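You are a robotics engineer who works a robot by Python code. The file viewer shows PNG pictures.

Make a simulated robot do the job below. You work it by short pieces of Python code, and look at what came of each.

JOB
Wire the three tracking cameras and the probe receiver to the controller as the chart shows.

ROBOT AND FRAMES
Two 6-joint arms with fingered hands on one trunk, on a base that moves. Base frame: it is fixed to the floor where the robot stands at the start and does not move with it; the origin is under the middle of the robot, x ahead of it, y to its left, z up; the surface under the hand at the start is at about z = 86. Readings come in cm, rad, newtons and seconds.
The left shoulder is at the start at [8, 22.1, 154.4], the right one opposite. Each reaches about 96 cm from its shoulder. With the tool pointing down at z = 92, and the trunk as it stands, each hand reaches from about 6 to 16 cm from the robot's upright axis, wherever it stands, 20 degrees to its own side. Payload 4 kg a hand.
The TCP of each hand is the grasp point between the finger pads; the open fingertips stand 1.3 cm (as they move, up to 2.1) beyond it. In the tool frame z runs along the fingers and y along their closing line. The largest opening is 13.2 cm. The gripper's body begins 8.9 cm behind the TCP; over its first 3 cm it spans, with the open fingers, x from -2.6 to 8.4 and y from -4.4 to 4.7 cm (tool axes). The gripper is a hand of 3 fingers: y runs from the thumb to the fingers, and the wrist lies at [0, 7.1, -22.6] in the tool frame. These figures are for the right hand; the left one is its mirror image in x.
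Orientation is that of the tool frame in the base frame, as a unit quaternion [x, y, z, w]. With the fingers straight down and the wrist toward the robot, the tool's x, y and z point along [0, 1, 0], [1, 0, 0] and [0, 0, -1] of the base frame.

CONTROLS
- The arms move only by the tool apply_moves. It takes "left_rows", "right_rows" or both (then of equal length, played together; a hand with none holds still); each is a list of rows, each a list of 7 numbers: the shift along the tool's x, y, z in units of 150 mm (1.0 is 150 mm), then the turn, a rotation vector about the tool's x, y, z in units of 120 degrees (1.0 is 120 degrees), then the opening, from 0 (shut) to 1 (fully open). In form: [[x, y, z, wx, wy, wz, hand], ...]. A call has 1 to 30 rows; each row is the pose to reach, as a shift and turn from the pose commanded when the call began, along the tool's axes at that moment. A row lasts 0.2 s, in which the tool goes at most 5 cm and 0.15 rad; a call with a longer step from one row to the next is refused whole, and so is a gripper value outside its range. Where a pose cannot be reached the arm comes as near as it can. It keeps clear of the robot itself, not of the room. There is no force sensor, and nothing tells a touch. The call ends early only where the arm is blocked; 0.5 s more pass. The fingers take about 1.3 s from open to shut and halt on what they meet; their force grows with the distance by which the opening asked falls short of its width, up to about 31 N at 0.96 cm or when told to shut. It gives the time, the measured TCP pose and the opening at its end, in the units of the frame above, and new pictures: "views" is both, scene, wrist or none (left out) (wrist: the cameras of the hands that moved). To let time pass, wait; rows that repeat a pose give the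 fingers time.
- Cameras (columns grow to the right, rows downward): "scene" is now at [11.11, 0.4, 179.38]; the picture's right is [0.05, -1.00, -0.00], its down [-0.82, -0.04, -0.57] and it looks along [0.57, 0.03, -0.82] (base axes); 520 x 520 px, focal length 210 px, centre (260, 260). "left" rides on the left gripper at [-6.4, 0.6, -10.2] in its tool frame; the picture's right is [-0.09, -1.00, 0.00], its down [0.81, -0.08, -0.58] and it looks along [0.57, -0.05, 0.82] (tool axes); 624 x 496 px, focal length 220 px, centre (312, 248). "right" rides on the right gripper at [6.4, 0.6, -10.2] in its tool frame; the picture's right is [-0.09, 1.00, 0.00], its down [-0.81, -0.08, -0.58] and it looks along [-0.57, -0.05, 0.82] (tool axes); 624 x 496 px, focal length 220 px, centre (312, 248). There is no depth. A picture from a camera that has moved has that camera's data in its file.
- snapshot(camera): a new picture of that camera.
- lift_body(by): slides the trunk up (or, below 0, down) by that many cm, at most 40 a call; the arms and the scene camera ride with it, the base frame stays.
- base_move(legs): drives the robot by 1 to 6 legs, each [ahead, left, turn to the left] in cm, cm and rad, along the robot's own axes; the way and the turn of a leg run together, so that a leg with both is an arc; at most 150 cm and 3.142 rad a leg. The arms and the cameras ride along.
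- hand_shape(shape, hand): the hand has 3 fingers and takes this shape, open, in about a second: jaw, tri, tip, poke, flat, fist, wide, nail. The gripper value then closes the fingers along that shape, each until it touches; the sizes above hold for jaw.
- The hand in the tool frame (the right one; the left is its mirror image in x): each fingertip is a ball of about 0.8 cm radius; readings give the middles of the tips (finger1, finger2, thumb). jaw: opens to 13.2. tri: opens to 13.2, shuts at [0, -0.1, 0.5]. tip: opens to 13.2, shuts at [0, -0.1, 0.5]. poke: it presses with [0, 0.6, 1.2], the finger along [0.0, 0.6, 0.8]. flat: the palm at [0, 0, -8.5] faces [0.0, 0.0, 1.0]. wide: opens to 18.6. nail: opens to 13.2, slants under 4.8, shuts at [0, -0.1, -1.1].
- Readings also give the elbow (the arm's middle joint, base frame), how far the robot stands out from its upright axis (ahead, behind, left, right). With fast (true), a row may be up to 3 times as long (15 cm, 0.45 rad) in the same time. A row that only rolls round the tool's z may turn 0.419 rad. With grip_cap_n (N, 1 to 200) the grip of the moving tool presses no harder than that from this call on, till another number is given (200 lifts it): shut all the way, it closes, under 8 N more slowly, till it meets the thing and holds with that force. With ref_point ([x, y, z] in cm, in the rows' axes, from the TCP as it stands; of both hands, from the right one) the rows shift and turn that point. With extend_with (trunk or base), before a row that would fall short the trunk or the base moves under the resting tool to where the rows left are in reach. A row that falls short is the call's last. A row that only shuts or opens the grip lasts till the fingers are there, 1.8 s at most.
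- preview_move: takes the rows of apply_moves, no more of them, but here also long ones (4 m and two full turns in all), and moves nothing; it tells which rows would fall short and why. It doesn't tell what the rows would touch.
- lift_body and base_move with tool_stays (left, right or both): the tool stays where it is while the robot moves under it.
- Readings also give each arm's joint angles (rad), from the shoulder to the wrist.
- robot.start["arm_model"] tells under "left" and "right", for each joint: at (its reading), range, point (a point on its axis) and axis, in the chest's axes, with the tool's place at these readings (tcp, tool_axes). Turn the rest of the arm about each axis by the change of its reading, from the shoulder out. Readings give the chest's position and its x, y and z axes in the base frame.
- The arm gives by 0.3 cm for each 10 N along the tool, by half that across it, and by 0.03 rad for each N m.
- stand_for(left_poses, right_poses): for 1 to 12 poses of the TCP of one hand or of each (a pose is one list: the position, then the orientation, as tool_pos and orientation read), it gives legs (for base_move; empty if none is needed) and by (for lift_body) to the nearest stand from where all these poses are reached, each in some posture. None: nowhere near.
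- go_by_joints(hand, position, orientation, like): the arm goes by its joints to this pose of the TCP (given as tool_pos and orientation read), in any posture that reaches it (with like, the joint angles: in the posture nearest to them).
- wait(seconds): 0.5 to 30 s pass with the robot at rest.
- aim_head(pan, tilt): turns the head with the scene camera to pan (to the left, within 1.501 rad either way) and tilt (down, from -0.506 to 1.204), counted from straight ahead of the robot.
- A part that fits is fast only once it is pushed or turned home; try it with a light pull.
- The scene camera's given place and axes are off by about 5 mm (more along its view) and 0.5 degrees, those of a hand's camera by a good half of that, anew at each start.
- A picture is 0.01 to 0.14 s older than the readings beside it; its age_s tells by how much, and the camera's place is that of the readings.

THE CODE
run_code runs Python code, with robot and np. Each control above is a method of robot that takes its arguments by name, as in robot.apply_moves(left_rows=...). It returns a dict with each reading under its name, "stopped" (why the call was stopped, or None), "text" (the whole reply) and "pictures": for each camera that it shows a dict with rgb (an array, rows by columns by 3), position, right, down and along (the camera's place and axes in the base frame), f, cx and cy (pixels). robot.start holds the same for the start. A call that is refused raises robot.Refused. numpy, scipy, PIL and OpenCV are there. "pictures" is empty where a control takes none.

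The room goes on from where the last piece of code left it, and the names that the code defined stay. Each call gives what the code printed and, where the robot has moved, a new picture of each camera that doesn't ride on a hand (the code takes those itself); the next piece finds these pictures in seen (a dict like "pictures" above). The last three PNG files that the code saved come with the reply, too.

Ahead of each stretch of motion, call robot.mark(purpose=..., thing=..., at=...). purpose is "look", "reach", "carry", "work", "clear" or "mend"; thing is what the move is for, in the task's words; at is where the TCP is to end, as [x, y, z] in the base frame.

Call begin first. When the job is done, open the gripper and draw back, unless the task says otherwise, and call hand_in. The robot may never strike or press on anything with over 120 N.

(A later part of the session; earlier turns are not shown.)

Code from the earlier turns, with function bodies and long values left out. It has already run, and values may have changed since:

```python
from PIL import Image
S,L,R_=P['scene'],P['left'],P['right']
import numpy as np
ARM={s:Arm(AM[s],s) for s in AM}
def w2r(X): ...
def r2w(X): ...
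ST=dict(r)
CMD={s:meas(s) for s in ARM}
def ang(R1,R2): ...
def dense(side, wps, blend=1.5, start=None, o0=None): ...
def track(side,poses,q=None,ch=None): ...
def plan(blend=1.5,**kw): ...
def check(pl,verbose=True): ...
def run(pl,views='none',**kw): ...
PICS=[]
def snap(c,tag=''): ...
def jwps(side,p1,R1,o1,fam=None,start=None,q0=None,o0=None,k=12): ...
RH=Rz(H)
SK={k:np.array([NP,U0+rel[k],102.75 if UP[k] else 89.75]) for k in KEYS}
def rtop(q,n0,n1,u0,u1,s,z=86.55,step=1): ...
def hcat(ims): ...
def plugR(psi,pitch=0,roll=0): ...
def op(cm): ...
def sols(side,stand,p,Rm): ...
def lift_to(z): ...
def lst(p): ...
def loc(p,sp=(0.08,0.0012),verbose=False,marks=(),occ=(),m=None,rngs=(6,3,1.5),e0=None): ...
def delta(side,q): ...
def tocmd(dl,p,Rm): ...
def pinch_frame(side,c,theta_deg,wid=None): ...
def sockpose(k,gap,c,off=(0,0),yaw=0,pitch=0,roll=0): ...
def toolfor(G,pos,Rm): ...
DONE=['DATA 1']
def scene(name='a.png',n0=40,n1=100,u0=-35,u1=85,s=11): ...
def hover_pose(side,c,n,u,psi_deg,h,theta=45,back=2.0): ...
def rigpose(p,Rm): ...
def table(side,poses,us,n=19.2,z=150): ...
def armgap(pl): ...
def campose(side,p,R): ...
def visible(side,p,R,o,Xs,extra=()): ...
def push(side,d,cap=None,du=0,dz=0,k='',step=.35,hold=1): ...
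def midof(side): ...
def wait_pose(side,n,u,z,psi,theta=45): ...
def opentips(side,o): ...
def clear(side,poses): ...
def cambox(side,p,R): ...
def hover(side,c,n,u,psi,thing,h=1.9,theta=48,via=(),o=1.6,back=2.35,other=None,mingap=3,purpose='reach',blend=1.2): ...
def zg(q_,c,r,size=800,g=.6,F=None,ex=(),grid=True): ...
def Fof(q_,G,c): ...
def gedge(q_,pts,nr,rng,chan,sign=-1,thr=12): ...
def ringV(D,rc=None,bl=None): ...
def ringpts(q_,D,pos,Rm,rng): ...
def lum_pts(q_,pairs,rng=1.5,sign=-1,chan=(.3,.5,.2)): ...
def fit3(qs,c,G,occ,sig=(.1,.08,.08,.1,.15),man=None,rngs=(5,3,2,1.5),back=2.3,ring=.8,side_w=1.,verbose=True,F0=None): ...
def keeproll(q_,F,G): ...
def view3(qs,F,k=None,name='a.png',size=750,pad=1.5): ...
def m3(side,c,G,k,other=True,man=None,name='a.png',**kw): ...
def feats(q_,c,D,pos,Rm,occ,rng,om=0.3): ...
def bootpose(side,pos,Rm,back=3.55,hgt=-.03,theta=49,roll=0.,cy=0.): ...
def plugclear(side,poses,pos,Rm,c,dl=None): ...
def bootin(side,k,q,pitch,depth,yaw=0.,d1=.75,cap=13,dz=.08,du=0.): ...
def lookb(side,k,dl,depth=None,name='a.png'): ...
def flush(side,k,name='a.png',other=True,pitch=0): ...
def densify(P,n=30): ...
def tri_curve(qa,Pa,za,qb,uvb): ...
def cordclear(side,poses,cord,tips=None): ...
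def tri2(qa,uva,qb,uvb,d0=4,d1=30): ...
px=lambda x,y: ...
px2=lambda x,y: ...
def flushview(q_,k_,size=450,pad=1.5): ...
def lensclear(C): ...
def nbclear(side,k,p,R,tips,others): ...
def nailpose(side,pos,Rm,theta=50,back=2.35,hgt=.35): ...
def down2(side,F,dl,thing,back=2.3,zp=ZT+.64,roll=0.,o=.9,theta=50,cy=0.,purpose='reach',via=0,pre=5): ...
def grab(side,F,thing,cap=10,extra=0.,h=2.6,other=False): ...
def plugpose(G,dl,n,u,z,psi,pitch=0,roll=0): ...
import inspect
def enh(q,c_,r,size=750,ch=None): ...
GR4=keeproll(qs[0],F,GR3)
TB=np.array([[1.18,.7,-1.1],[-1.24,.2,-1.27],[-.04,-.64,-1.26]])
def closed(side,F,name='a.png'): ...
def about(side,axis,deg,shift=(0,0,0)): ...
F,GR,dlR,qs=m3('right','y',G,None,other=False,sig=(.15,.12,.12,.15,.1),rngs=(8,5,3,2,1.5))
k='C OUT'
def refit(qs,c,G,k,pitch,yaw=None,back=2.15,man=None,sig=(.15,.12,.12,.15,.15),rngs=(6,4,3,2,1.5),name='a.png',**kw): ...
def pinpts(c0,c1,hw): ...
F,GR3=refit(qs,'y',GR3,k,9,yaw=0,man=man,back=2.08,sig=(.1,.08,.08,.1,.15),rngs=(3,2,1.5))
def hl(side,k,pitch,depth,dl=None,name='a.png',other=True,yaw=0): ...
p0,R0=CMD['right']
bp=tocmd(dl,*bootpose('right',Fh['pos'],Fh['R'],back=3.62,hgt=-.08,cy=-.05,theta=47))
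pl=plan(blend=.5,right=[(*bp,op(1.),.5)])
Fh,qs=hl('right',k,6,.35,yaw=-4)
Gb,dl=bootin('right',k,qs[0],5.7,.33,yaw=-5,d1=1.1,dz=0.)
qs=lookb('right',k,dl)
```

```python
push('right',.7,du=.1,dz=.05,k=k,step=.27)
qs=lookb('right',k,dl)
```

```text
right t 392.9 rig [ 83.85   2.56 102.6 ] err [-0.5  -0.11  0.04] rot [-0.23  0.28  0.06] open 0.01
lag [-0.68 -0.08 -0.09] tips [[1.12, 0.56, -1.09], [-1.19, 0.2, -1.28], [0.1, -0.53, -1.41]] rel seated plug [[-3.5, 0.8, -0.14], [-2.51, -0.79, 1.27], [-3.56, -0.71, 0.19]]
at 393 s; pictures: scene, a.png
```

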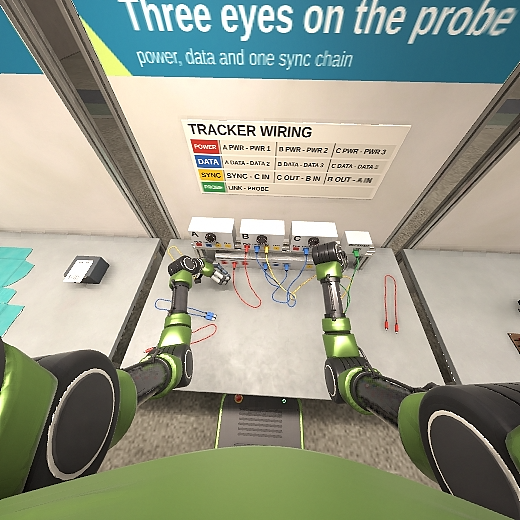

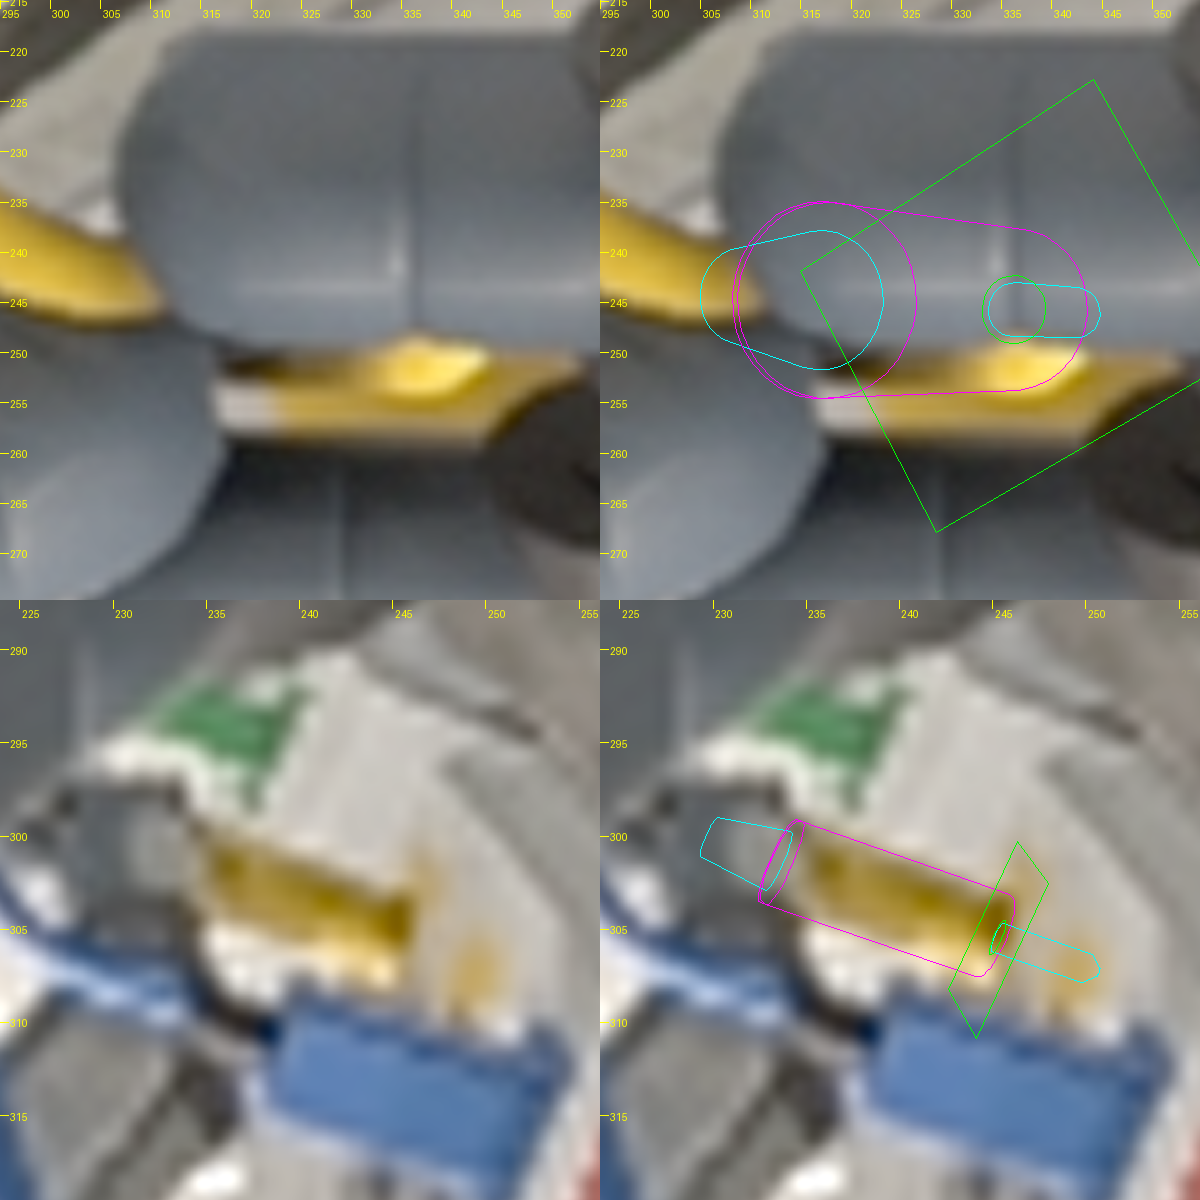

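```python
push('right',-1.15,dz=-.03,k=k,step=.4)
qs=lookb('right',k,dl,name='b.png')
qsn=scene('a.png',n0=40,n1=100,u0=-40,u1=85,s=13)
```

```text
right t 393.9 rig [ 83.58   2.42 102.55] err [ 0.38 -0.25  0.02] rot [-0.15  0.01  0.04] open 0.01
lag [ 0.22 -0.14  0.01] tips [[1.16, 0.62, -1.06], [-1.19, 0.2, -1.28], [0.01, -0.59, -1.3]] rel seated plug [[-3.72, 0.81, -0.1], [-2.76, -0.85, 1.33], [-3.71, -0.87, 0.21]]
at 394 s; pictures: scene, b.png, a.png
```

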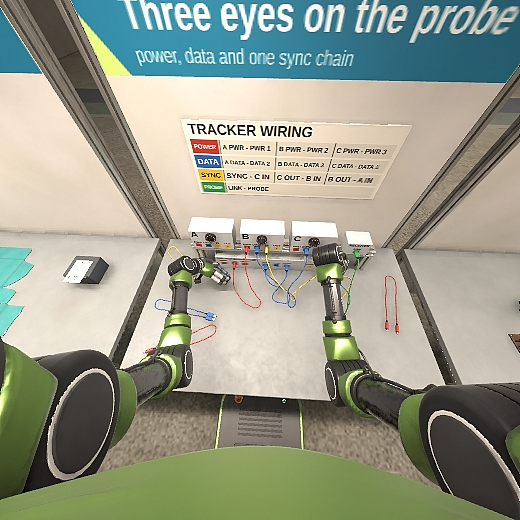

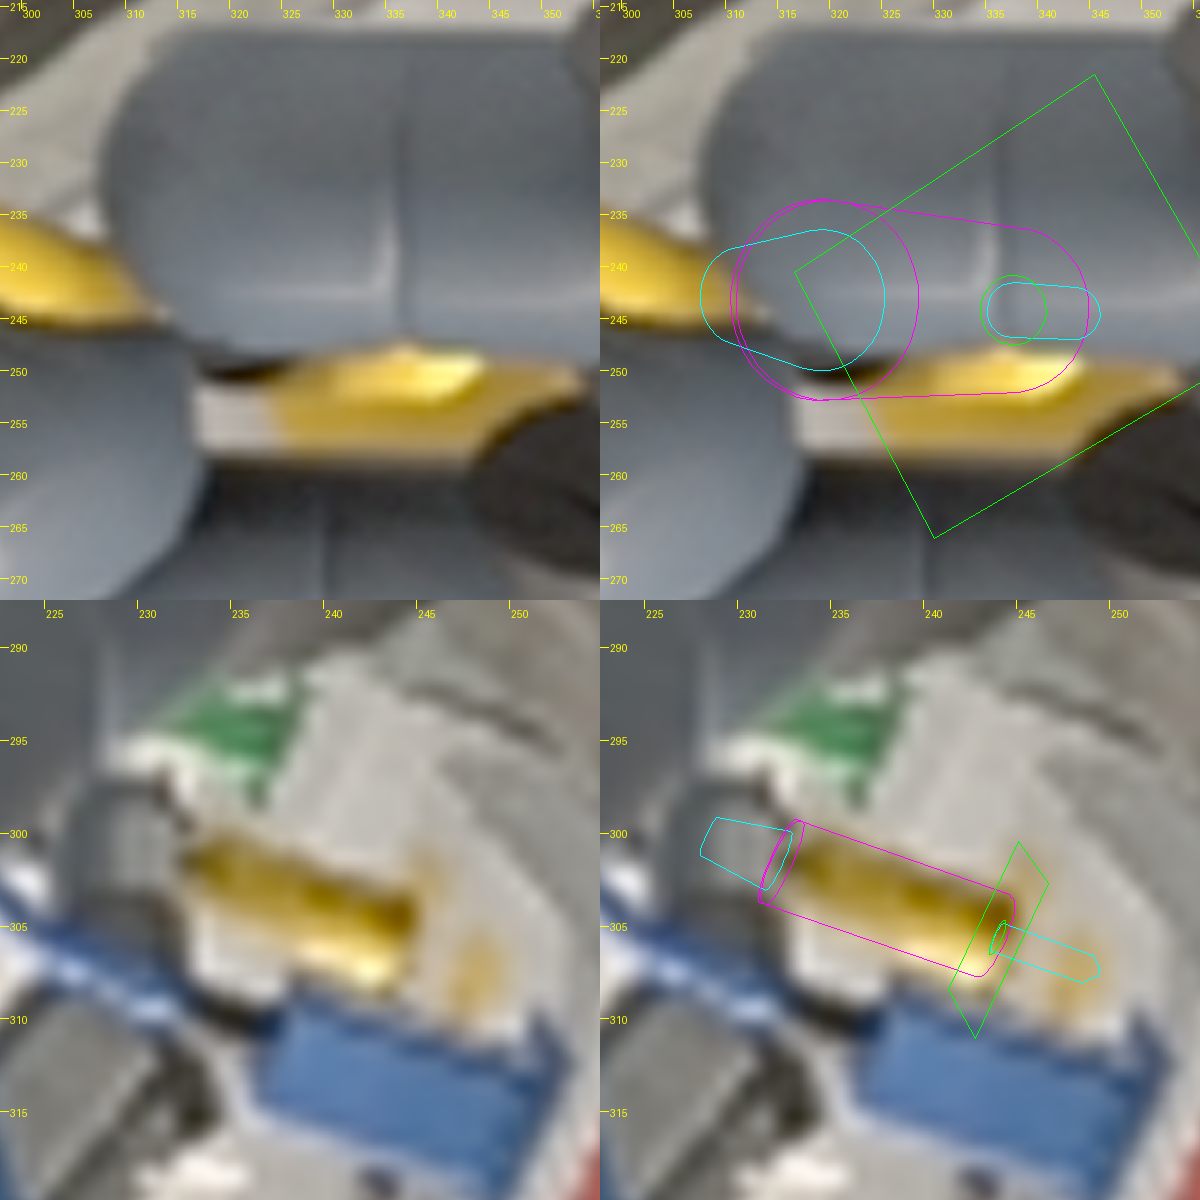

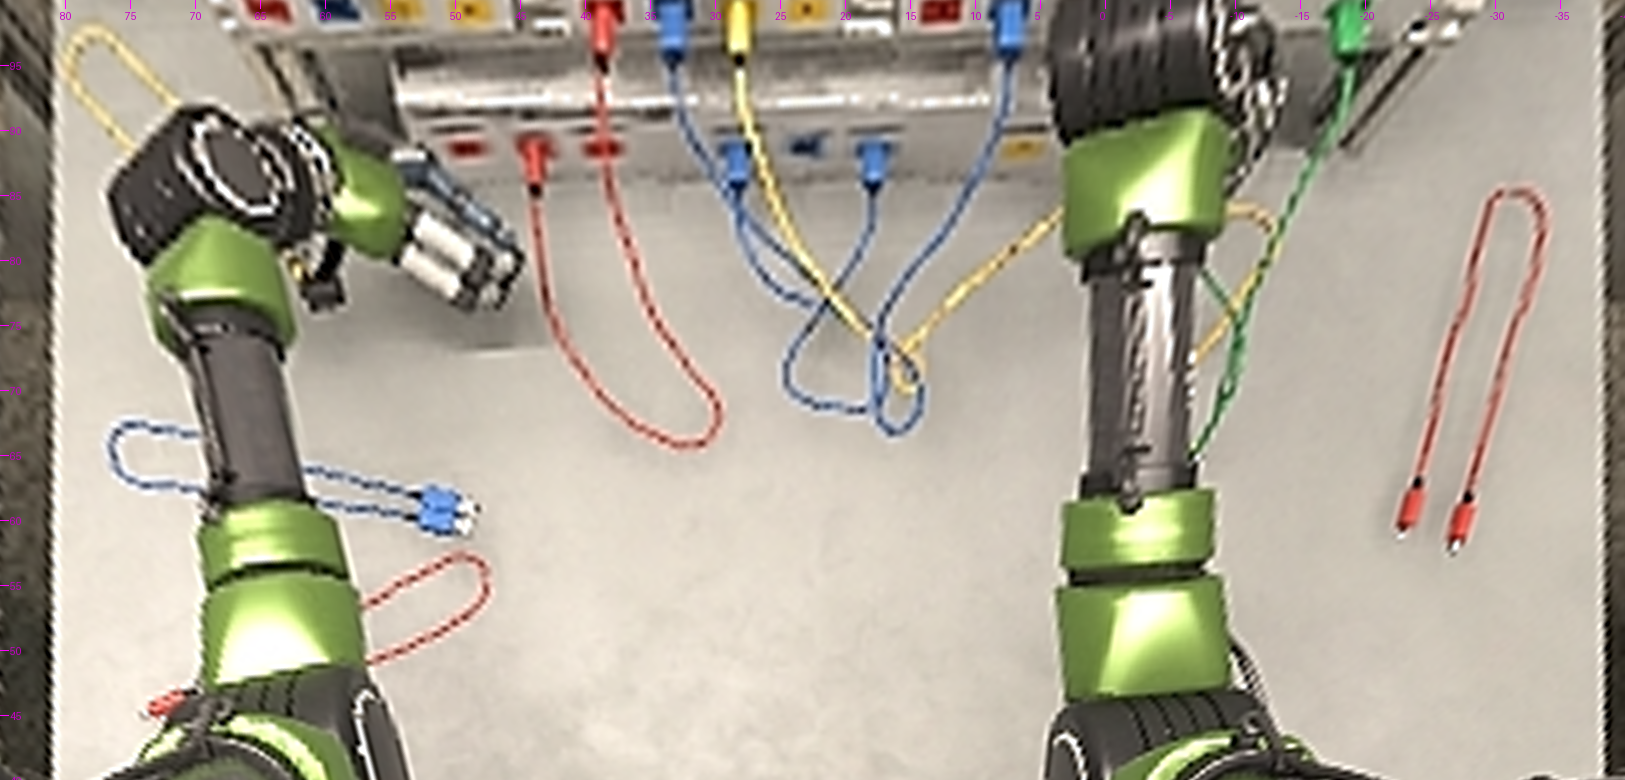

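```python
DONE.append('C OUT')
for s in ARM: print(s,[ (j['range']) for j in robot.start['arm_model'][s]['joints']] if 'joints' in robot.start['arm_model'][s] else robot.start['arm_model'][s].keys())
def scan(side,n,u,base,psis,theta=45,z=150,c='r'):
    for psi in psis:
        o=sols(side,(base[0],base[1],base[2] if len(base)>2 else 0,z),*rigpose(*hover_pose(side,c,n,u,psi,0,theta=theta,back=2.3)))
        print(side,base,psi,['m%.2f[%.1f %.1f %.1f|%.1f]'%(ARM[side].margin(q_).min(),q_[4],q_[5],q_[6],q_[3]) for q_ in o])
scan('right',61,-23.5,(19.2,0),range(-180,180,30))
scan('left',61,-23.5,(19.2,-10),range(-180,180,30))
```

```text
left dict_keys(['at', 'range', 'point', 'axis', 'slides', 'tcp', 'tool_axes'])
right dict_keys(['at', 'range', 'point', 'axis', 'slides', 'tcp', 'tool_axes'])
right (19.2, 0) -180 ['m0.18[-2.6 1.8 -1.0|1.1]', 'm0.18[0.6 -1.8 2.2|1.1]']
right (19.2, 0) -150 ['m0.02[-2.7 2.0 -1.3|1.0]', 'm0.02[0.4 -2.0 1.8|1.0]']
right (19.2, 0) -120 ['m-0.13[-3.0 2.1 -1.7|1.1]', 'm-0.10[0.1 -2.1 1.5|1.1]']
right (19.2, 0) -90 ['m-0.15[3.0 2.2 -2.1|1.3]', 'm-0.15[-0.2 -2.2 1.0|1.3]']
right (19.2, 0) -60 ['m-0.05[2.7 2.1 -2.6|1.5]', 'm-0.05[-0.5 -2.1 0.5|1.5]']
right (19.2, 0) -30 ['m-0.04[2.5 1.8 -3.0|1.7]', 'm0.23[-0.7 -1.8 0.1|1.7]']
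right (19.2, 0) 0 ['m0.24[2.4 1.3 2.8|1.8]', 'm0.71[-0.8 -1.3 -0.4|1.8]']
right (19.2, 0) 30 ['m0.17[2.7 0.7 1.9|1.9]', 'm0.66[-0.4 -0.7 -1.2|1.9]']
right (19.2, 0) 60 ['m0.10[-2.8 0.8 0.7|1.8]', 'm0.53[0.4 -0.8 -2.5|1.8]']
right (19.2, 0) 90 ['m0.40[-2.5 1.1 0.0|1.6]', 'm-0.09[0.7 -1.1 -3.1|1.6]']
right (19.2, 0) 120 ['m0.47[-2.4 1.4 -0.3|1.4]', 'm0.18[0.7 -1.4 2.8|1.4]']
right (19.2, 0) 150 ['m0.37[-2.4 1.6 -0.6|1.2]', 'm0.37[0.7 -1.6 2.5|1.2]']
left (19.2, -10) -180 ['m0.49[-2.3 1.2 -0.6|0.5]', 'm0.43[0.8 -1.2 2.6|0.5]']
left (19.2, -10) -150 ['m0.45[-2.4 1.1 -0.1|1.1]', 'm-0.09[0.7 -1.1 3.1|1.1]']
left (19.2, -10) -120 ['m0.15[-2.7 0.8 0.6|1.4]', 'm0.44[0.4 -0.8 -2.6|1.4]']
left (19.2, -10) -90 ['m-0.07[2.9 0.7 1.6|1.5]', 'm1.03[-0.2 -0.7 -1.6|1.5]']
left (19.2, -10) -60 ['m0.39[2.5 1.1 2.4|1.5]', 'm0.92[-0.7 -1.1 -0.7|1.5]']
left (19.2, -10) -30 ['m0.05[2.4 1.5 2.9|1.4]', 'm0.48[-0.7 -1.5 -0.2|1.4]']
left (19.2, -10) 0 ['m0.15[2.6 1.8 -2.8|1.1]', 'm0.18[-0.6 -1.8 0.3|1.1]']
left (19.2, -10) 30 ['m0.03[2.8 1.9 -2.3|0.6]', 'm0.14[-0.3 -1.9 0.8|0.6]']
left (19.2, -10) 60 []
left (19.2, -10) 90 []
left (19.2, -10) 120 []
left (19.2, -10) 150 []
at 394 s; pictures: none, as the robot has not moved
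```

```python
G_OUT=GR3; G_BIN=GR4; G_LIFT=GR
T1=np.array([[1.29,1.02,-.99],[-1.2,.48,-1.25],[-.03,-.8,-1.37]])
f=lambda r:[min(v) for v in r[0].values()]+[r[2],r[4]]
for nm,G_,pi in (('B IN',G_BIN,3),('lift',G_LIFT,0),('C OUT',G_OUT,7)):
    for ro in (-10,0,5,10,20):
        a=toolfor(G_,*sockpose('C IN',-.35,'y',roll=np.radians(ro),pitch=np.radians(pi)))
        print(nm,ro,'held',f(nbclear('right','C IN',*a,T1,['C DATA','C OUT'])),'open',f(nbclear('right','C IN',*a,opentips('right',.9),['C DATA','C OUT'])))
for b in (-16,-10,-4,4):
    scan('right',60.2,1.2,(19.2,b),[153],c='y'); scan('left',66,-5.5,(19.2,b),[-131],c='y'); scan('left',60.2,1.2,(19.2,b),[141],c='y'); scan('left',61,-23.5,(19.2,b),[169]);scan('right',61,-23.5,(19.2,b),[181])
```

```text
B IN -10 held [-0.09, 0.96, 1.3, 0.51] open [-0.18, 0.5, 0.98, 0.33]
B IN 0 held [0.36, 0.36, 1.31, 0.37] open [0.34, -0.14, 1.01, 0.02]
B IN 5 held [0.62, 0.02, 1.32, 0.35] open [0.62, -0.44, 1.02, -0.07]
B IN 10 held [0.88, -0.32, 1.32, 0.36] open [0.9, -0.81, 1.02, -0.11]
B IN 20 held [1.38, -0.95, 1.33, 0.46] open [1.4, -1.06, 1.04, -0.11]
lift -10 held [-0.04, 0.68, 0.94, 0.03] open [-0.06, 0.2, 0.61, -0.24]
lift 0 held [0.49, 0.06, 0.94, -0.05] open [0.53, -0.39, 0.61, -0.51]
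lift 5 held [0.77, -0.28, 0.94, -0.03] open [0.81, -0.71, 0.61, -0.56]
lift 10 held [1.02, -0.63, 0.94, 0.02] open [1.07, -1.01, 0.61, -0.57]
lift 20 held [1.48, -1.15, 0.94, 0.24] open [1.52, -0.76, 0.61, -0.5]
C OUT -10 held [-0.08, 0.63, 0.53, -0.24] open [-0.16, 0.14, 0.28, -0.38]
C OUT 0 held [0.47, -0.03, 0.56, -0.26] open [0.45, -0.53, 0.33, -0.49]
C OUT 5 held [0.75, -0.39, 0.57, -0.25] open [0.75, -0.86, 0.35, -0.57]
C OUT 10 held [1.04, -0.76, 0.58, -0.23] open [1.04, -1.06, 0.37, -0.6]
C OUT 20 held [1.55, -1.08, 0.6, -0.1] open [1.55, -0.56, 0.4, -0.57]
right (19.2, -16) 153 ['m0.44[-2.4 1.0 -0.0|1.0]', 'm-0.11[0.7 -1.0 3.1|1.0]']
left (19.2, -16) -131 ['m0.45[-2.4 1.3 -0.2|1.3]', 'm0.03[0.7 -1.3 3.0|1.3]']
left (19.2, -16) 141 ['m0.04[-2.7 2.0 -1.3|1.0]', 'm0.04[0.4 -2.0 1.9|1.0]']
left (19.2, -16) 169 ['m0.46[-2.4 1.4 -0.7|0.6]', 'm0.58[0.7 -1.4 2.4|0.6]']
right (19.2, -16) 181 ['m0.37[-2.4 1.6 -0.7|1.1]', 'm0.37[0.7 -1.6 2.4|1.1]']
right (19.2, -10) 153 ['m0.44[-2.4 1.1 -0.1|1.1]', 'm-0.06[0.7 -1.1 3.1|1.1]']
left (19.2, -10) -131 ['m0.43[-2.4 1.2 -0.1|1.3]', 'm-0.08[0.7 -1.2 3.1|1.3]']
left (19.2, -10) 141 ['m0.11[-2.7 1.9 -1.2|1.0]', 'm0.11[0.5 -1.9 2.0|1.0]']
left (19.2, -10) 169 []
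right (19.2, -10) 181 ['m0.29[-2.5 1.7 -0.8|1.1]', 'm0.29[0.7 -1.7 2.3|1.1]']
right (19.2, -4) 153 ['m0.45[-2.4 1.2 -0.2|1.2]', 'm0.02[0.7 -1.2 3.0|1.2]']
left (19.2, -4) -131 ['m0.40[-2.5 1.1 0.1|1.3]', 'm-0.09[0.7 -1.1 -3.1|1.3]']
left (19.2, -4) 141 ['m0.20[-2.6 1.8 -1.1|0.9]', 'm0.20[0.5 -1.8 2.1|0.9]']
left (19.2, -4) 169 []
right (19.2, -4) 181 ['m0.21[-2.5 1.8 -0.9|1.1]', 'm0.21[0.6 -1.8 2.2|1.1]']
right (19.2, 4) 153 ['m0.46[-2.4 1.4 -0.3|1.3]', 'm0.14[0.7 -1.4 2.9|1.3]']
left (19.2, 4) -131 ['m0.35[-2.5 0.9 0.2|1.2]', 'm0.05[0.6 -0.9 -2.9|1.2]']
left (19.2, 4) 141 ['m0.29[-2.6 1.6 -1.0|0.5]', 'm0.38[0.6 -1.6 2.1|0.5]']
left (19.2, 4) 169 []
right (19.2, 4) 181 ['m0.14[-2.6 1.9 -1.1|1.0]', 'm0.14[0.5 -1.9 2.1|1.0]']
at 394 s; pictures: none, as the robot has not moved
```

```python
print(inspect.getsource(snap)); L=[(i,p.get('cam'),p['st']['time_s']) for i,p in enumerate(PICS) if p.get('cam')=='scene'][-5:]; print(L)
qo=loc(PICS[L[-2][0]],sp=(.1,.001),rngs=(2,1.5)); rtop(qo,52,92,-38,14,26,z=86.3,step=2).save('a.png')
```

```text
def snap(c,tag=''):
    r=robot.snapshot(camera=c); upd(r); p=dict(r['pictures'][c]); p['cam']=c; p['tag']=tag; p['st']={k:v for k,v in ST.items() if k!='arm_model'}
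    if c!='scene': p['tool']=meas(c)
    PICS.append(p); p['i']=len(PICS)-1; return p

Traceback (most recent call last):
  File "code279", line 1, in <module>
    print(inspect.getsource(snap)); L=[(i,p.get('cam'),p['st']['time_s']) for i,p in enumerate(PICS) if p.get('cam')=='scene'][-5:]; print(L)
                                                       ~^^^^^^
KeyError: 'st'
at 394 s; pictures: none, as the robot has not moved
```

```python
L=[(i,p['st']['time_s']) for i,p in enumerate(PICS) if p.get('cam')=='scene' and 'st' in p][-5:]; print(L)
qo=loc(PICS[L[-2][0]],sp=(.1,.001),rngs=(2,1.5)); rtop(qo,52,92,-38,14,26,z=86.3,step=2).save('a.png')
```

```text
[(222, 296.9), (242, 322.7), (269, 351.7), (279, 370.5), (301, 393.9)]
at 394 s; pictures: a.png
```

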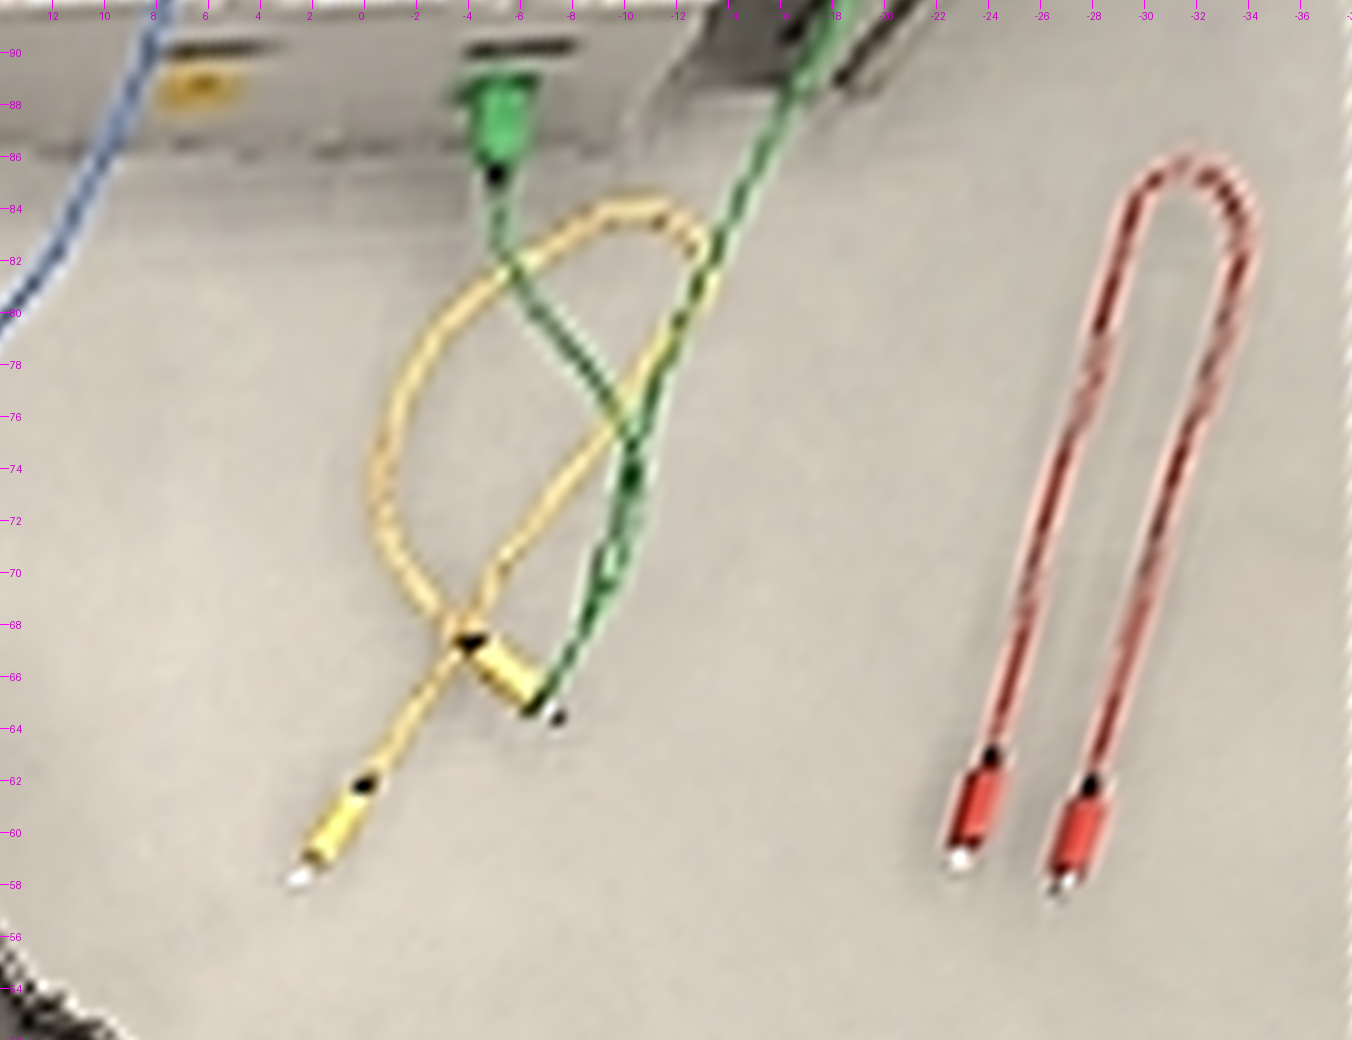

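```python
k='C OUT'; p0,R0=CMD['right']
hp=hover_pose('right','y',60.3,1.1,152,2.2,theta=44,back=2.3)
via=[(p0+r2w([-.9,0,.5]),R0,op(1.2),.3),(p0+r2w([-5,0,4.]),R0,op(1.5),.8),
     (*wait_pose('right',68,2,108,-40,30),op(1.6),1.),(*wait_pose('right',61,2,107,-100,20),op(1.6),1.),(*wait_pose('right',58,3,103,-160,27),op(1.6),1.),(*wait_pose('right',59,3,97,-200,38),op(1.6),1.)]
pl=plan(blend=2.,right=via+[(hp[0]+[0,0,1.5],hp[1],op(1.6),.9),(*hp,op(1.6),.5)]); print(len(pl['right']),check(pl),armgap(pl))
for (p,R,o),q_ in list(zip(pl['right'],track('right',pl['right'])))[::3]: print(w2r(p).round(1),'cam',(cambox('right',p,R)@RH).mean(0).round(1),'wrist',w2r(p+R@[0,7.1,-22.6]).round(1),q_.round(2))
```

```text
right rows 35 min margin [ 1.49  1.2   0.54  2.08 -0.75  0.47] max step 0.26 end q [ 0.37  0.18  0.    1.31  0.68 -1.73  2.49]
35 False 30.9
[ 83.1   2.7 102.6] cam [ 71.4   8.  105.1] wrist [ 69.5   9.3 120.8] [-0.09  0.13  0.    1.77 -0.62 -1.6  -0.73]
[ 79.7   2.7 105.2] cam [ 68.    8.  107.8] wrist [ 66.1   9.4 123.5] [-0.1   0.07  0.    1.93 -0.63 -1.68 -0.78]
[ 73.7   2.  107. ] cam [ 64.4  10.2 111.2] wrist [ 65.1  11.5 127. ] [-0.16  0.09  0.    2.02 -0.73 -2.07 -0.68]
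[ 68.4   1.3 107.5] cam [ 63.3  11.9 113.1] wrist [ 66.8  12.  128.6] [-0.17  0.15  0.    2.   -0.78 -2.44 -0.54]
[ 65.3   1.3 107.2] cam [ 64.7  12.6 113.5] wrist [ 68.3  10.3 128.8] [-0.12  0.18  0.    1.96 -0.54 -2.66 -0.1 ]
[ 62.3   1.3 106.7] cam [ 66.2  11.6 113.8] wrist [ 68.8   7.  128.8] [-0.04  0.18  0.    1.95 -0.03 -2.76  0.58]
[ 60.    1.6 105.9] cam [ 67.7   9.4 113. ] wrist [ 68.6   3.8 127.9] [ 0.04  0.17  0.    1.95  0.46 -2.7   1.27]
[ 58.8   2.2 104.4] cam [ 69.1   6.7 111. ] wrist [ 68.3   1.7 126.1] [ 0.09  0.14  0.    1.92  0.64 -2.53  1.72]
[ 57.5   2.8 102.9] cam [ 69.    3.3 109.1] wrist [ 66.9  -0.7 124.4] [ 0.15  0.1   0.    1.92  0.7  -2.34  2.04]
[ 57.6   3.2 100.2] cam [ 68.9  -0.7 105.4] wrist [ 66.9  -3.6 120.9] [ 0.22  0.09  0.    1.83  0.71 -2.15  2.29]
[58.3  3.4 96.7] cam [ 67.9  -4.5 100.7] wrist [ 66.6  -6.8 116.4] [ 0.3   0.08  0.    1.71  0.71 -1.95  2.51]
[60.4  1.4 89.2] cam [68.6 -8.3 92. ] wrist [ 68.5 -10.9 107.7] [ 0.37  0.18  0.    1.33  0.68 -1.74  2.5 ]
at 394 s; pictures: none, as the robot has not moved
```

```python
print(robot.start['arm_model']['right']['range'],robot.start['arm_model']['right']['at'])
def q5(side,p,R,stand=(19.2,27.2,0,150)):
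    o=[q_ for q_ in sols(side,stand,*rigpose(p,R)) if q_[5]<0]; return o[0] if o else None
def wp(side,n,u,z,psi,theta=45,roll=0):
    M,dy=pinch_frame(side,'r',theta); tR=plugR(np.radians(psi),0,np.radians(roll))@M.T; return r2w([n,u,z])-tR@midof(side),tR
for pos in ((58,3,97),(66,-5,104),(55,-12,95)):
  for th,ro in ((45,0),(60,0),(75,0),(45,25),(45,-25),(60,25),(60,-25)):
    print(pos,th,ro,[(lambda q_:None if q_ is None else round(q_[5],2))(q5('right',*wp('right',*pos,psi,th,ro))) for psi in (-30,-60,-90,-120,-150,-180,-208)])
```

```text
[[-1.8675, 1.8675], [-1.15192, 2.16421], [0.0, 0.0], [0.03491, 2.56563], [-2.86234, 2.86234], [-2.00713, 2.00713], [-3.00197, 3.00197]] [-0.01379, 0.87301, 0.0, 0.45605, 0.00995, -2.02476, 0.01501]
(58, 3, 97) 45 0 [np.float64(-1.99), np.float64(-2.32), np.float64(-2.47), np.float64(-2.46), np.float64(-2.33), np.float64(-2.14), np.float64(-1.93)]
(58, 3, 97) 60 0 [np.float64(-1.89), np.float64(-2.27), np.float64(-2.46), np.float64(-2.49), np.float64(-2.38), np.float64(-2.21), np.float64(-2.02)]
(58, 3, 97) 75 0 [np.float64(-1.85), np.float64(-2.24), np.float64(-2.45), np.float64(-2.49), np.float64(-2.39), np.float64(-2.24), np.float64(-2.08)]
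(58, 3, 97) 45 25 [np.float64(-1.6), np.float64(-1.92), np.float64(-2.12), np.float64(-2.19), np.float64(-2.17), np.float64(-2.09), np.float64(-1.98)]
(58, 3, 97) 45 -25 [np.float64(-2.24), np.float64(-2.55), np.float64(-2.71), np.float64(-2.64), np.float64(-2.45), np.float64(-2.2), np.float64(-1.94)]
(58, 3, 97) 60 25 [np.float64(-1.49), np.float64(-1.92), np.float64(-2.17), np.float64(-2.26), np.float64(-2.24), np.float64(-2.16), np.float64(-2.05)]
(58, 3, 97) 60 -25 [np.float64(-2.13), np.float64(-2.48), np.float64(-2.67), np.float64(-2.65), np.float64(-2.49), np.float64(-2.28), np.float64(-2.04)]
(66, -5, 104) 45 0 [np.float64(-1.93), np.float64(-2.3), np.float64(-2.54), np.float64(-2.59), np.float64(-2.47), np.float64(-2.27), np.float64(-2.06)]
(66, -5, 104) 60 0 [np.float64(-1.73), np.float64(-2.19), np.float64(-2.48), np.float64(-2.59), np.float64(-2.49), np.float64(-2.31), np.float64(-2.12)]
(66, -5, 104) 75 0 [np.float64(-1.56), np.float64(-2.1), np.float64(-2.43), np.float64(-2.56), np.float64(-2.46), np.float64(-2.27), np.float64(-2.14)]
(66, -5, 104) 45 25 [np.float64(-1.75), np.float64(-2.01), np.float64(-2.23), np.float64(-2.32), np.float64(-2.31), np.float64(-2.22), np.float64(-2.11)]
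(66, -5, 104) 45 -25 [np.float64(-2.04), np.float64(-2.45), np.float64(-2.72), np.float64(-2.75), np.float64(-2.55), np.float64(-2.3), np.float64(-2.03)]
(66, -5, 104) 60 25 [np.float64(-1.51), np.float64(-1.91), np.float64(-2.21), np.float64(-2.35), np.float64(-2.35), np.float64(-2.26), np.float64(-2.15)]
(66, -5, 104) 60 -25 [np.float64(-1.87), np.float64(-2.33), np.float64(-2.65), np.float64(-2.73), np.float64(-2.55), np.float64(-2.35), np.float64(-2.12)]
(55, -12, 95) 45 0 [np.float64(-1.48), np.float64(-1.96), np.float64(-2.27), np.float64(-2.41), np.float64(-2.39), np.float64(-2.25), np.float64(-2.08)]
(55, -12, 95) 60 0 [np.float64(-1.25), np.float64(-1.86), np.float64(-2.22), np.float64(-2.4), np.float64(-2.4), np.float64(-2.29), np.float64(-2.14)]
(55, -12, 95) 75 0 [np.float64(-1.11), np.float64(-1.81), np.float64(-2.19), np.float64(-2.38), np.float64(-2.38), np.float64(-2.26), np.float64(-2.13)]
(55, -12, 95) 45 25 [np.float64(-1.31), np.float64(-1.58), np.float64(-1.88), np.float64(-2.07), np.float64(-2.13), np.float64(-2.1), np.float64(-2.02)]
(55, -12, 95) 45 -25 [np.float64(-1.75), np.float64(-2.21), np.float64(-2.51), np.float64(-2.63), np.float64(-2.55), np.float64(-2.37), np.float64(-2.15)]
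(55, -12, 95) 60 25 [np.float64(-0.98), np.float64(-1.48), np.float64(-1.89), np.float64(-2.11), np.float64(-2.19), np.float64(-2.16), np.float64(-2.08)]
(55, -12, 95) 60 -25 [np.float64(-1.58), np.float64(-2.11), np.float64(-2.44), np.float64(-2.59), np.float64(-2.53), np.float64(-2.37), np.float64(-2.21)]
at 394 s; pictures: none, as the robot has not moved
```

```python
def needroll(side,n,u,z,psi,theta=45,lim=-1.88,stand=(19.2,27.2,0,150)):
    sx=1 if side=='right' else -1
    for ro in range(0,100,4):
        q_=q5(side,*wp(side,n,u,z,psi,theta,sx*ro),stand=stand)
        if q_ is not None and q_[5]>lim: return ro,round(q_[4],1),round(q_[6],1)
for zt in (150,156):
  for pos in ((58,3,97),(52,3,93),(50,8,92),(58,-5,92),(45,5,92)):
    print(zt,pos,[needroll('right',*pos,psi,stand=(19.2,27.2,0,zt)) for psi in (-30,-60,-90,-120,-150,-180,-208)])
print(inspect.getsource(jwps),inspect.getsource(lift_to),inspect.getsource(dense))
```

```text
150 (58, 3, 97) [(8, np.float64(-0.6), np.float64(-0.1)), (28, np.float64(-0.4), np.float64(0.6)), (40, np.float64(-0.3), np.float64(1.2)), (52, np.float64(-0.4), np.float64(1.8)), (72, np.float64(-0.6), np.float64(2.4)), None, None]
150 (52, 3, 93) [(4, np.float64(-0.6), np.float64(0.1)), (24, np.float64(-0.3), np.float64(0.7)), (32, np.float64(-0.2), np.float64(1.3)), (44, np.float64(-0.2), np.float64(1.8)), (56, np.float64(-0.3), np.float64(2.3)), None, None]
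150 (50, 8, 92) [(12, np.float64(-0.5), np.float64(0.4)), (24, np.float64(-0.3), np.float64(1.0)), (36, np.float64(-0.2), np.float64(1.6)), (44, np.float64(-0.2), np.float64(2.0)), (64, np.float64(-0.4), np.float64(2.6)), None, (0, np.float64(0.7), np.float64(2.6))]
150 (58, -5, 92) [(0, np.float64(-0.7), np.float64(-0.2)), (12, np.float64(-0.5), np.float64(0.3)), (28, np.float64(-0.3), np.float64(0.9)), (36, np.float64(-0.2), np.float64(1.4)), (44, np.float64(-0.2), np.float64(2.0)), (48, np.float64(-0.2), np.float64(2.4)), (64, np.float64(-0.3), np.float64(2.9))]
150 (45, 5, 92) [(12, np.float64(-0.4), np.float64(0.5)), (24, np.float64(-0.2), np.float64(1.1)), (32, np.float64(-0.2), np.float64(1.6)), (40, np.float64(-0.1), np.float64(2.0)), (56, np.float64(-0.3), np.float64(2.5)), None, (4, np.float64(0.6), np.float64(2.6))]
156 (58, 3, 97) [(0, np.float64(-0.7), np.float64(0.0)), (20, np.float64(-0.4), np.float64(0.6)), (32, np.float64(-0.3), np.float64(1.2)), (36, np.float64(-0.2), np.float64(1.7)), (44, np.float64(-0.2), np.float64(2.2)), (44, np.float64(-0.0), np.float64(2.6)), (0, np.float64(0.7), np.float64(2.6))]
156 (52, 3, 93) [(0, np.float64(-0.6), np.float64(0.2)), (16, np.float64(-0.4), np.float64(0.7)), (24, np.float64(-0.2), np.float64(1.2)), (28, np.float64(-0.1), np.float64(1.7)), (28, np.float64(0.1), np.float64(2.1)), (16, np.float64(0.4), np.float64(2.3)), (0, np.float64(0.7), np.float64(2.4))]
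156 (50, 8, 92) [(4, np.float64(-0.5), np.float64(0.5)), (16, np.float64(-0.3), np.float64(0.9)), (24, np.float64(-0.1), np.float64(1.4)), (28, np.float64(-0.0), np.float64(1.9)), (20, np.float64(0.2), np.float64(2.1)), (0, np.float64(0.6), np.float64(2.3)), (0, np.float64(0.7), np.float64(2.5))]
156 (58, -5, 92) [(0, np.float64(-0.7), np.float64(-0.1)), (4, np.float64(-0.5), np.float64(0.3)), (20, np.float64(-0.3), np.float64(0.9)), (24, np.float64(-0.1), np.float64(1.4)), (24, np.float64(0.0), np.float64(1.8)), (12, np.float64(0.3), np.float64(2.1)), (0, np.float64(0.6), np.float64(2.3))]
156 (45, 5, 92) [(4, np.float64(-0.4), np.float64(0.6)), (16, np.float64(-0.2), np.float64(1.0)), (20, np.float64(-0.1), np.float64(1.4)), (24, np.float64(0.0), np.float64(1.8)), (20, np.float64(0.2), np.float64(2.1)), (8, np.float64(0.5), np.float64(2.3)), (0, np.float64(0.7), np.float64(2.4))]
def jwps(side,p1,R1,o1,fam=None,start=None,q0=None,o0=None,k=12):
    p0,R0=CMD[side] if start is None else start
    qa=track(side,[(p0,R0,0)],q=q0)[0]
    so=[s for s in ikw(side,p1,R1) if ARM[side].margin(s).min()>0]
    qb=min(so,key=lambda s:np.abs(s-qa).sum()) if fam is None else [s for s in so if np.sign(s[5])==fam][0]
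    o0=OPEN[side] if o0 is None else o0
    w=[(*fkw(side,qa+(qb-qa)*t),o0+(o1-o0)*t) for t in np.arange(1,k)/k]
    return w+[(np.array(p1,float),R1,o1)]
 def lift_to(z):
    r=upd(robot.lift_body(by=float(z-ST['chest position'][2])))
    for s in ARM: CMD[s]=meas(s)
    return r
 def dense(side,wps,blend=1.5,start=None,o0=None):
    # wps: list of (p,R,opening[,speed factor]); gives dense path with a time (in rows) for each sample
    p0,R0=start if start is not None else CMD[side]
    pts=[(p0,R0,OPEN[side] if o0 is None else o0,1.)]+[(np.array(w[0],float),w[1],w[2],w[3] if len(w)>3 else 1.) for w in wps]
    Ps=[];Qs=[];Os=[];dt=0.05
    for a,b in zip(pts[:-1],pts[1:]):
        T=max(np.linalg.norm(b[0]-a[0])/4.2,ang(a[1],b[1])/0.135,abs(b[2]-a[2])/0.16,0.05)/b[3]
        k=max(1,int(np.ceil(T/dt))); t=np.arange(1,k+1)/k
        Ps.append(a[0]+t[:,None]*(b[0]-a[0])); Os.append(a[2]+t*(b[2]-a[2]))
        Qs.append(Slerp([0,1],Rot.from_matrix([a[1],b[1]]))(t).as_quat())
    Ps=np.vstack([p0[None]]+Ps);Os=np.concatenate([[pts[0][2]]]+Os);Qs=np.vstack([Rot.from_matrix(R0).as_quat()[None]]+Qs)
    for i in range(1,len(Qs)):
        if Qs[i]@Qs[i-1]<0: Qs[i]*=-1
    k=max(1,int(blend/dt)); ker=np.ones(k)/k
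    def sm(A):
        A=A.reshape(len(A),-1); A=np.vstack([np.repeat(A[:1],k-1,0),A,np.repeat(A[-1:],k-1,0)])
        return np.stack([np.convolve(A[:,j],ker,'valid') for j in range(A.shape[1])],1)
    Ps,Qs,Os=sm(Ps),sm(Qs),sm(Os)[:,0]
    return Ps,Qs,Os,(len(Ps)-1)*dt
at 394 s; pictures: none, as the robot has not moved
```

```python
print({k_:v for k_,v in ST.items() if k_ not in('arm_model','text','pictures')})
print(robot.start['chest position'])
for z in (235,245,255):
    try: r=robot.stand_for(right_poses=[[30,-22,z,0,0,0,1]]); print(z,{k_:v for k_,v in r.items() if k_ in('legs','by','text')})
    except Exception as e: print(z,e)
for zt in (156,159,162):
  print(zt,[needroll('right',52,3,93,psi,stand=(19.2,27.2,0,zt)) for psi in (-30,-60,-90,-120,-150,-180,-208)])
  table('right',[hover_pose('right','y',60.3,1.1,152,0,theta=44),wait_pose('right',83,7.2,89.75,10,45)],[27.2],z=zt); table('left',[CMD['left']],[27.2],z=zt)
```

```text
{'stopped': None, 'time_s': 393.9, 'left_tool_pos': [86.87, 24.26, 91.49], 'left_orientation': [0.734, -0.544, 0.187, 0.361], 'left_opening': 1.96, 'left_shape': 'nail', 'left_fingertips': [[-1.18, 1.75, -1.13], [1.21, 1.83, -1.12], [0.04, -1.86, -1.15]], 'left_joint angles': [0.216, 0.176, 0.0, 1.363, 0.571, -0.99, -2.728], 'left_elbow': [48.47, 40.87, 113.81], 'right_tool_pos': [81.59, -18.3, 102.55], 'right_orientation': [0.384, 0.833, 0.053, 0.395], 'right_opening': 0.01, 'right_shape': 'nail', 'right_fingertips': [[1.16, 0.62, -1.06], [-1.19, 0.2, -1.28], [0.01, -0.59, -1.3]], 'right_joint angles': [-0.091, 0.147, 0.0, 1.751, -0.623, -1.585, -0.73], 'right_elbow': [36.64, -3.15, 113.58], 'trunk travel left (down, up)': [-75.3, 8.7], 'robot x, y, heading': [25.33, 21.61, -0.248], 'stands out': [66.4, 29.0, 37.9, 30.8], 'chest position':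 [25.53, 21.65, 150.03], 'chest axes': [[0.9696, -0.2447, -0.0027], [0.2447, 0.9696, -0.0001], [0.0027, -0.0005, 1.0]], 'head pan, tilt': [0.054, 0.958], "left joints allow a turn about the tool's z of": [0.175, -2.443], "right joints allow a turn about the tool's z of": [3.84, -1.92], 'taken': ''}
[0.6, -0.04, 154.53]
235 {'text': 'legs: None\nby: None', 'legs': None, 'by': None}
245 {'text': 'legs: None\nby: None', 'legs': None, 'by': None}
255 {'text': 'legs: None\nby: None', 'legs': None, 'by': None}
156 [(0, np.float64(-0.6), np.float64(0.2)), (16, np.float64(-0.4), np.float64(0.7)), (24, np.float64(-0.2), np.float64(1.2)), (28, np.float64(-0.1), np.float64(1.7)), (28, np.float64(0.1), np.float64(2.1)), (16, np.float64(0.4), np.float64(2.3)), (0, np.float64(0.7), np.float64(2.4))]
right 19.2 27.2 156 ['0.50[0.7 -1.5 2.3|1.0]', '0.83[-0.7 -1.1 -0.5|1.2]']
left 19.2 27.2 156 ['0.13[0.7 -0.8 -2.9|1.1]']
159 [(0, np.float64(-0.6), np.float64(0.3)), (8, np.float64(-0.4), np.float64(0.7)), (20, np.float64(-0.2), np.float64(1.2)), (20, np.float64(0.0), np.float64(1.6)), (16, np.float64(0.2), np.float64(1.9)), (0, np.float64(0.6), np.float64(2.1)), (0, np.float64(0.7), np.float64(2.4))]
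right 19.2 27.2 159 ['0.42[0.7 -1.4 2.2|0.8]', '0.68[-0.8 -1.0 -0.5|1.0]']
left 19.2 27.2 159 ['0.03[0.7 -0.8 -3.0|1.0]']
162 [(0, np.float64(-0.6), np.float64(0.3)), (4, np.float64(-0.4), np.float64(0.7)), (12, np.float64(-0.1), np.float64(1.2)), (12, np.float64(0.1), np.float64(1.5)), (8, np.float64(0.3), np.float64(1.8)), (0, np.float64(0.5), np.float64(2.1)), (0, np.float64(0.7), np.float64(2.3))]
right 19.2 27.2 162 ['0.05[0.7 -1.2 2.1|0.4]', '0.49[-0.9 -0.9 -0.3|0.8]']
left 19.2 27.2 162 ['-0.11[0.8 -0.7 -3.1|0.8]']
at 394 s; pictures: scene
```

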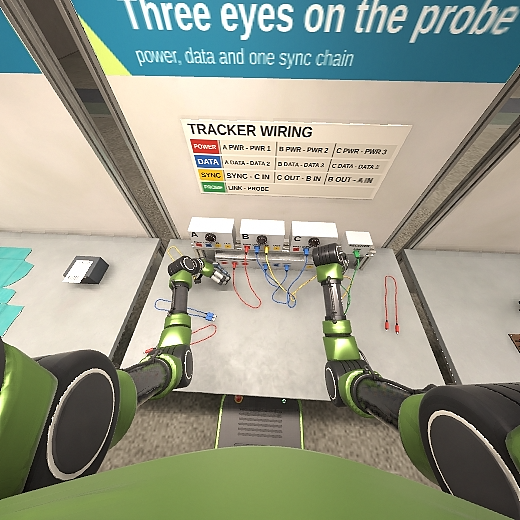

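```python
Xs=[r2w(SK['SYNC']+[-x,0,0]) for x in (0,1.5,3.5)]
pl_,Rl_=CMD['left']
print('ride',visible('left',pl_+[0,0,7.5],Rl_,2.0,Xs),visible('left',pl_+[0,0,7.5],Rl_,5.0,Xs))
for n_,u_,z_,psi,th in ((78,46,97,-80,48),(78,46,99,-80,55),(77,46,97,-75,55),(78,46,95,-78,48),(77,46,99,-78,60)):
    w_=wait_pose('left',n_,u_,z_,psi,th); print((n_,u_,z_,psi,th),visible('left',*w_,3.,Xs),w2r(campose('left',*w_)['position']).round(1),clear('left',[(*w_,op(3.))])); table('left',[w_],[27.2],z=157.5)
```

```text
ride ([[286.0, 227.0], [281.0, 224.0], [273.0, 219.0]], [-4.4, -8.6, -8.3]) ([[286.0, 227.0], [281.0, 224.0], [273.0, 219.0]], [24.5, 18.8, 12.9])
(78, 46, 97, -80, 48) ([[261.0, 223.0], [255.0, 220.0], [247.0, 216.0]], [-13.1, -9.7, -4.9]) [72.5 55.7 99.4] ('max n', [83.9], 'min z', [9.89])
left 19.2 27.2 157.5 ['0.40[0.5 -0.9 -2.6|1.4]']
(78, 46, 99, -80, 55) ([[275.0, 196.0], [269.0, 193.0], [261.0, 188.0]], [16.5, 18.1, 22.5]) [ 72.4  55.9 100.1] ('max n', [83.9], 'min z', [11.85])
left 19.2 27.2 157.5 ['0.35[0.6 -0.9 -2.6|1.4]']
(77, 46, 97, -75, 55) ([[260.0, 199.0], [255.0, 195.0], [246.0, 190.0]], [11.7, 15.5, 20.8]) [70.6 55.4 98.1] ('max n', [82.3], 'min z', [9.85])
left 19.2 27.2 157.5 ['0.42[0.6 -0.8 -2.6|1.4]']
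(78, 46, 95, -78, 48) ([[251.0, 229.0], [245.0, 225.0], [237.0, 221.0]], [-17.7, -14.4, -9.7]) [72.1 55.5 97.4] ('max n', [83.7], 'min z', [7.89])
left 19.2 27.2 157.5 ['0.41[0.5 -0.8 -2.6|1.3]']
(77, 46, 99, -78, 60) ([[281.0, 181.0], [275.0, 178.0], [267.0, 172.0]], [32.6, 34.3, 37.7]) [71.1 55.7 99.1] ('max n', [82.7], 'min z', [11.8])
left 19.2 27.2 157.5 ['0.33[0.8 -0.9 -2.7|1.4]']
at 394 s; pictures: none, as the robot has not moved
```

```python
p0,R0=CMD['right']; robot.mark(purpose='clear',thing='yellow plug in C OUT',at=lst(p0+r2w([-4,0,10.5])))
run({'right':[(p0,R0,op(1.))]+[(p0+r2w(v),R0,op(o)) for v,o in (([-.7,0,.4],1.2),([-2.2,0,1.6],1.4),([-4,0,3.],1.6))]})
lift_to(157.5); print(ST['chest position'],w2r(CMD['left'][0]).round(1),w2r(CMD['right'][0]).round(1))
q=loc(snap('right'),sp=(.15,.002)); hcat([Image.fromarray(q['rgb']).resize((1000,795),Image.LANCZOS),flushview(q,'C OUT',397)]).save('a.png')
qsn=scene('b.png',n0=50,n1=100,u0=-38,u1=40,s=16)
hp=hover_pose('right','y',60.3,1.1,152,2.2,theta=44,back=2.3)
via=[(*wp('right',68,1,110,-25,45,10),op(1.6),1.),(*wp('right',58,1,104,-70,45,32),op(1.6),1.),(*wp('right',53,3,99,-115,45,38),op(1.6),1.),(*wp('right',53,4,96,-160,45,28),op(1.6),1.),(*wp('right',56,4,94,-200,44,0),op(1.6),1.)]
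pl=plan(blend=2.,right=via+[(hp[0]+[0,0,1.5],hp[1],op(1.6),.9),(*hp,op(1.6),.5)]); print(len(pl['right']),check(pl),armgap(pl))
for (p,R,o),q_ in list(zip(pl['right'],track('right',pl['right'])))[::3]: print(w2r(p).round(1),'cam',(cambox('right',p,R)@RH).mean(0).round(1),'wrist',w2r(p+R@[0,7.1,-22.6]).round(1),q_.round(2))
```

```text
right t 395.9 rig [ 79.46   2.53 105.59] err [ 0.26 -0.13  0.06] rot [-0.15  0.01  0.04] open 1.63
[25.46, 21.76, 157.26] [78.1 44.9 98.8] [ 79.5   2.5 113. ]
right rows 32 min margin [1.46 0.78 0.44 2.19 0.09 0.62] max step 0.18 end q [ 0.38  0.26  0.    0.98  0.67 -1.53  2.33]
32 True 25.2
[ 78.5   2.3 112.7] cam [ 67.    8.  115.2] wrist [ 65.2   9.3 131. ] [-0.1   0.05  0.    1.96 -0.63 -1.71 -0.76]
[ 68.7   0.5 109.6] cam [ 59.8   9.4 112.8] wrist [ 58.    9.7 128.6] [-0.14 -0.16  0.    2.11 -0.61 -1.88 -0.39]
[ 63.4   0.2 106.7] cam [ 57.8  11.4 110.3] wrist [ 54.   10.8 125.7] [-0.2  -0.28  0.    2.13 -0.49 -1.89  0.14]
[ 58.6   0.2 103.9] cam [ 56.7  12.3 108.3] wrist [ 50.7  11.7 123. ] [-0.26 -0.37  0.    2.12 -0.35 -1.83  0.66]
[ 55.5   1.1 101.3] cam [ 58.1  13.  105.9] wrist [ 51.3  14.8 120.2] [-0.37 -0.33  0.    2.01 -0.29 -1.86  1.2 ]
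[52.8  2.2 98.9] cam [ 59.6  12.2 103.7] wrist [ 53.4  16.6 117.6] [-0.41 -0.26  0.    1.87 -0.2  -1.87  1.66]
[52.3  3.  97.3] cam [ 62.6   9.4 102.1] wrist [ 59.1  14.9 116.6] [-0.29 -0.13  0.    1.73 -0.05 -1.91  1.95]
[52.2  3.8 95.8] cam [ 64.3   5.4 100.3] wrist [ 63.8  10.6 115.3] [-0.14 -0.03  0.    1.59  0.12 -1.91  2.2 ]
[53.5  4.2 94.8] cam [65.4  0.8 99.1] wrist [ 66.    2.4 114.9] [ 0.07  0.03  0.    1.51  0.38 -1.85  2.31]
[55.3  4.4 93.8] cam [65.2 -3.5 96.8] wrist [ 65.7  -5.7 112.5] [ 0.28  0.07  0.    1.4   0.63 -1.76  2.38]
[60.4  1.4 89.1] cam [68.6 -8.3 91.9] wrist [ 68.5 -10.9 107.6] [ 0.37  0.25  0.    1.01  0.67 -1.55  2.34]
at 397 s; pictures: scene, a.png, b.png
```

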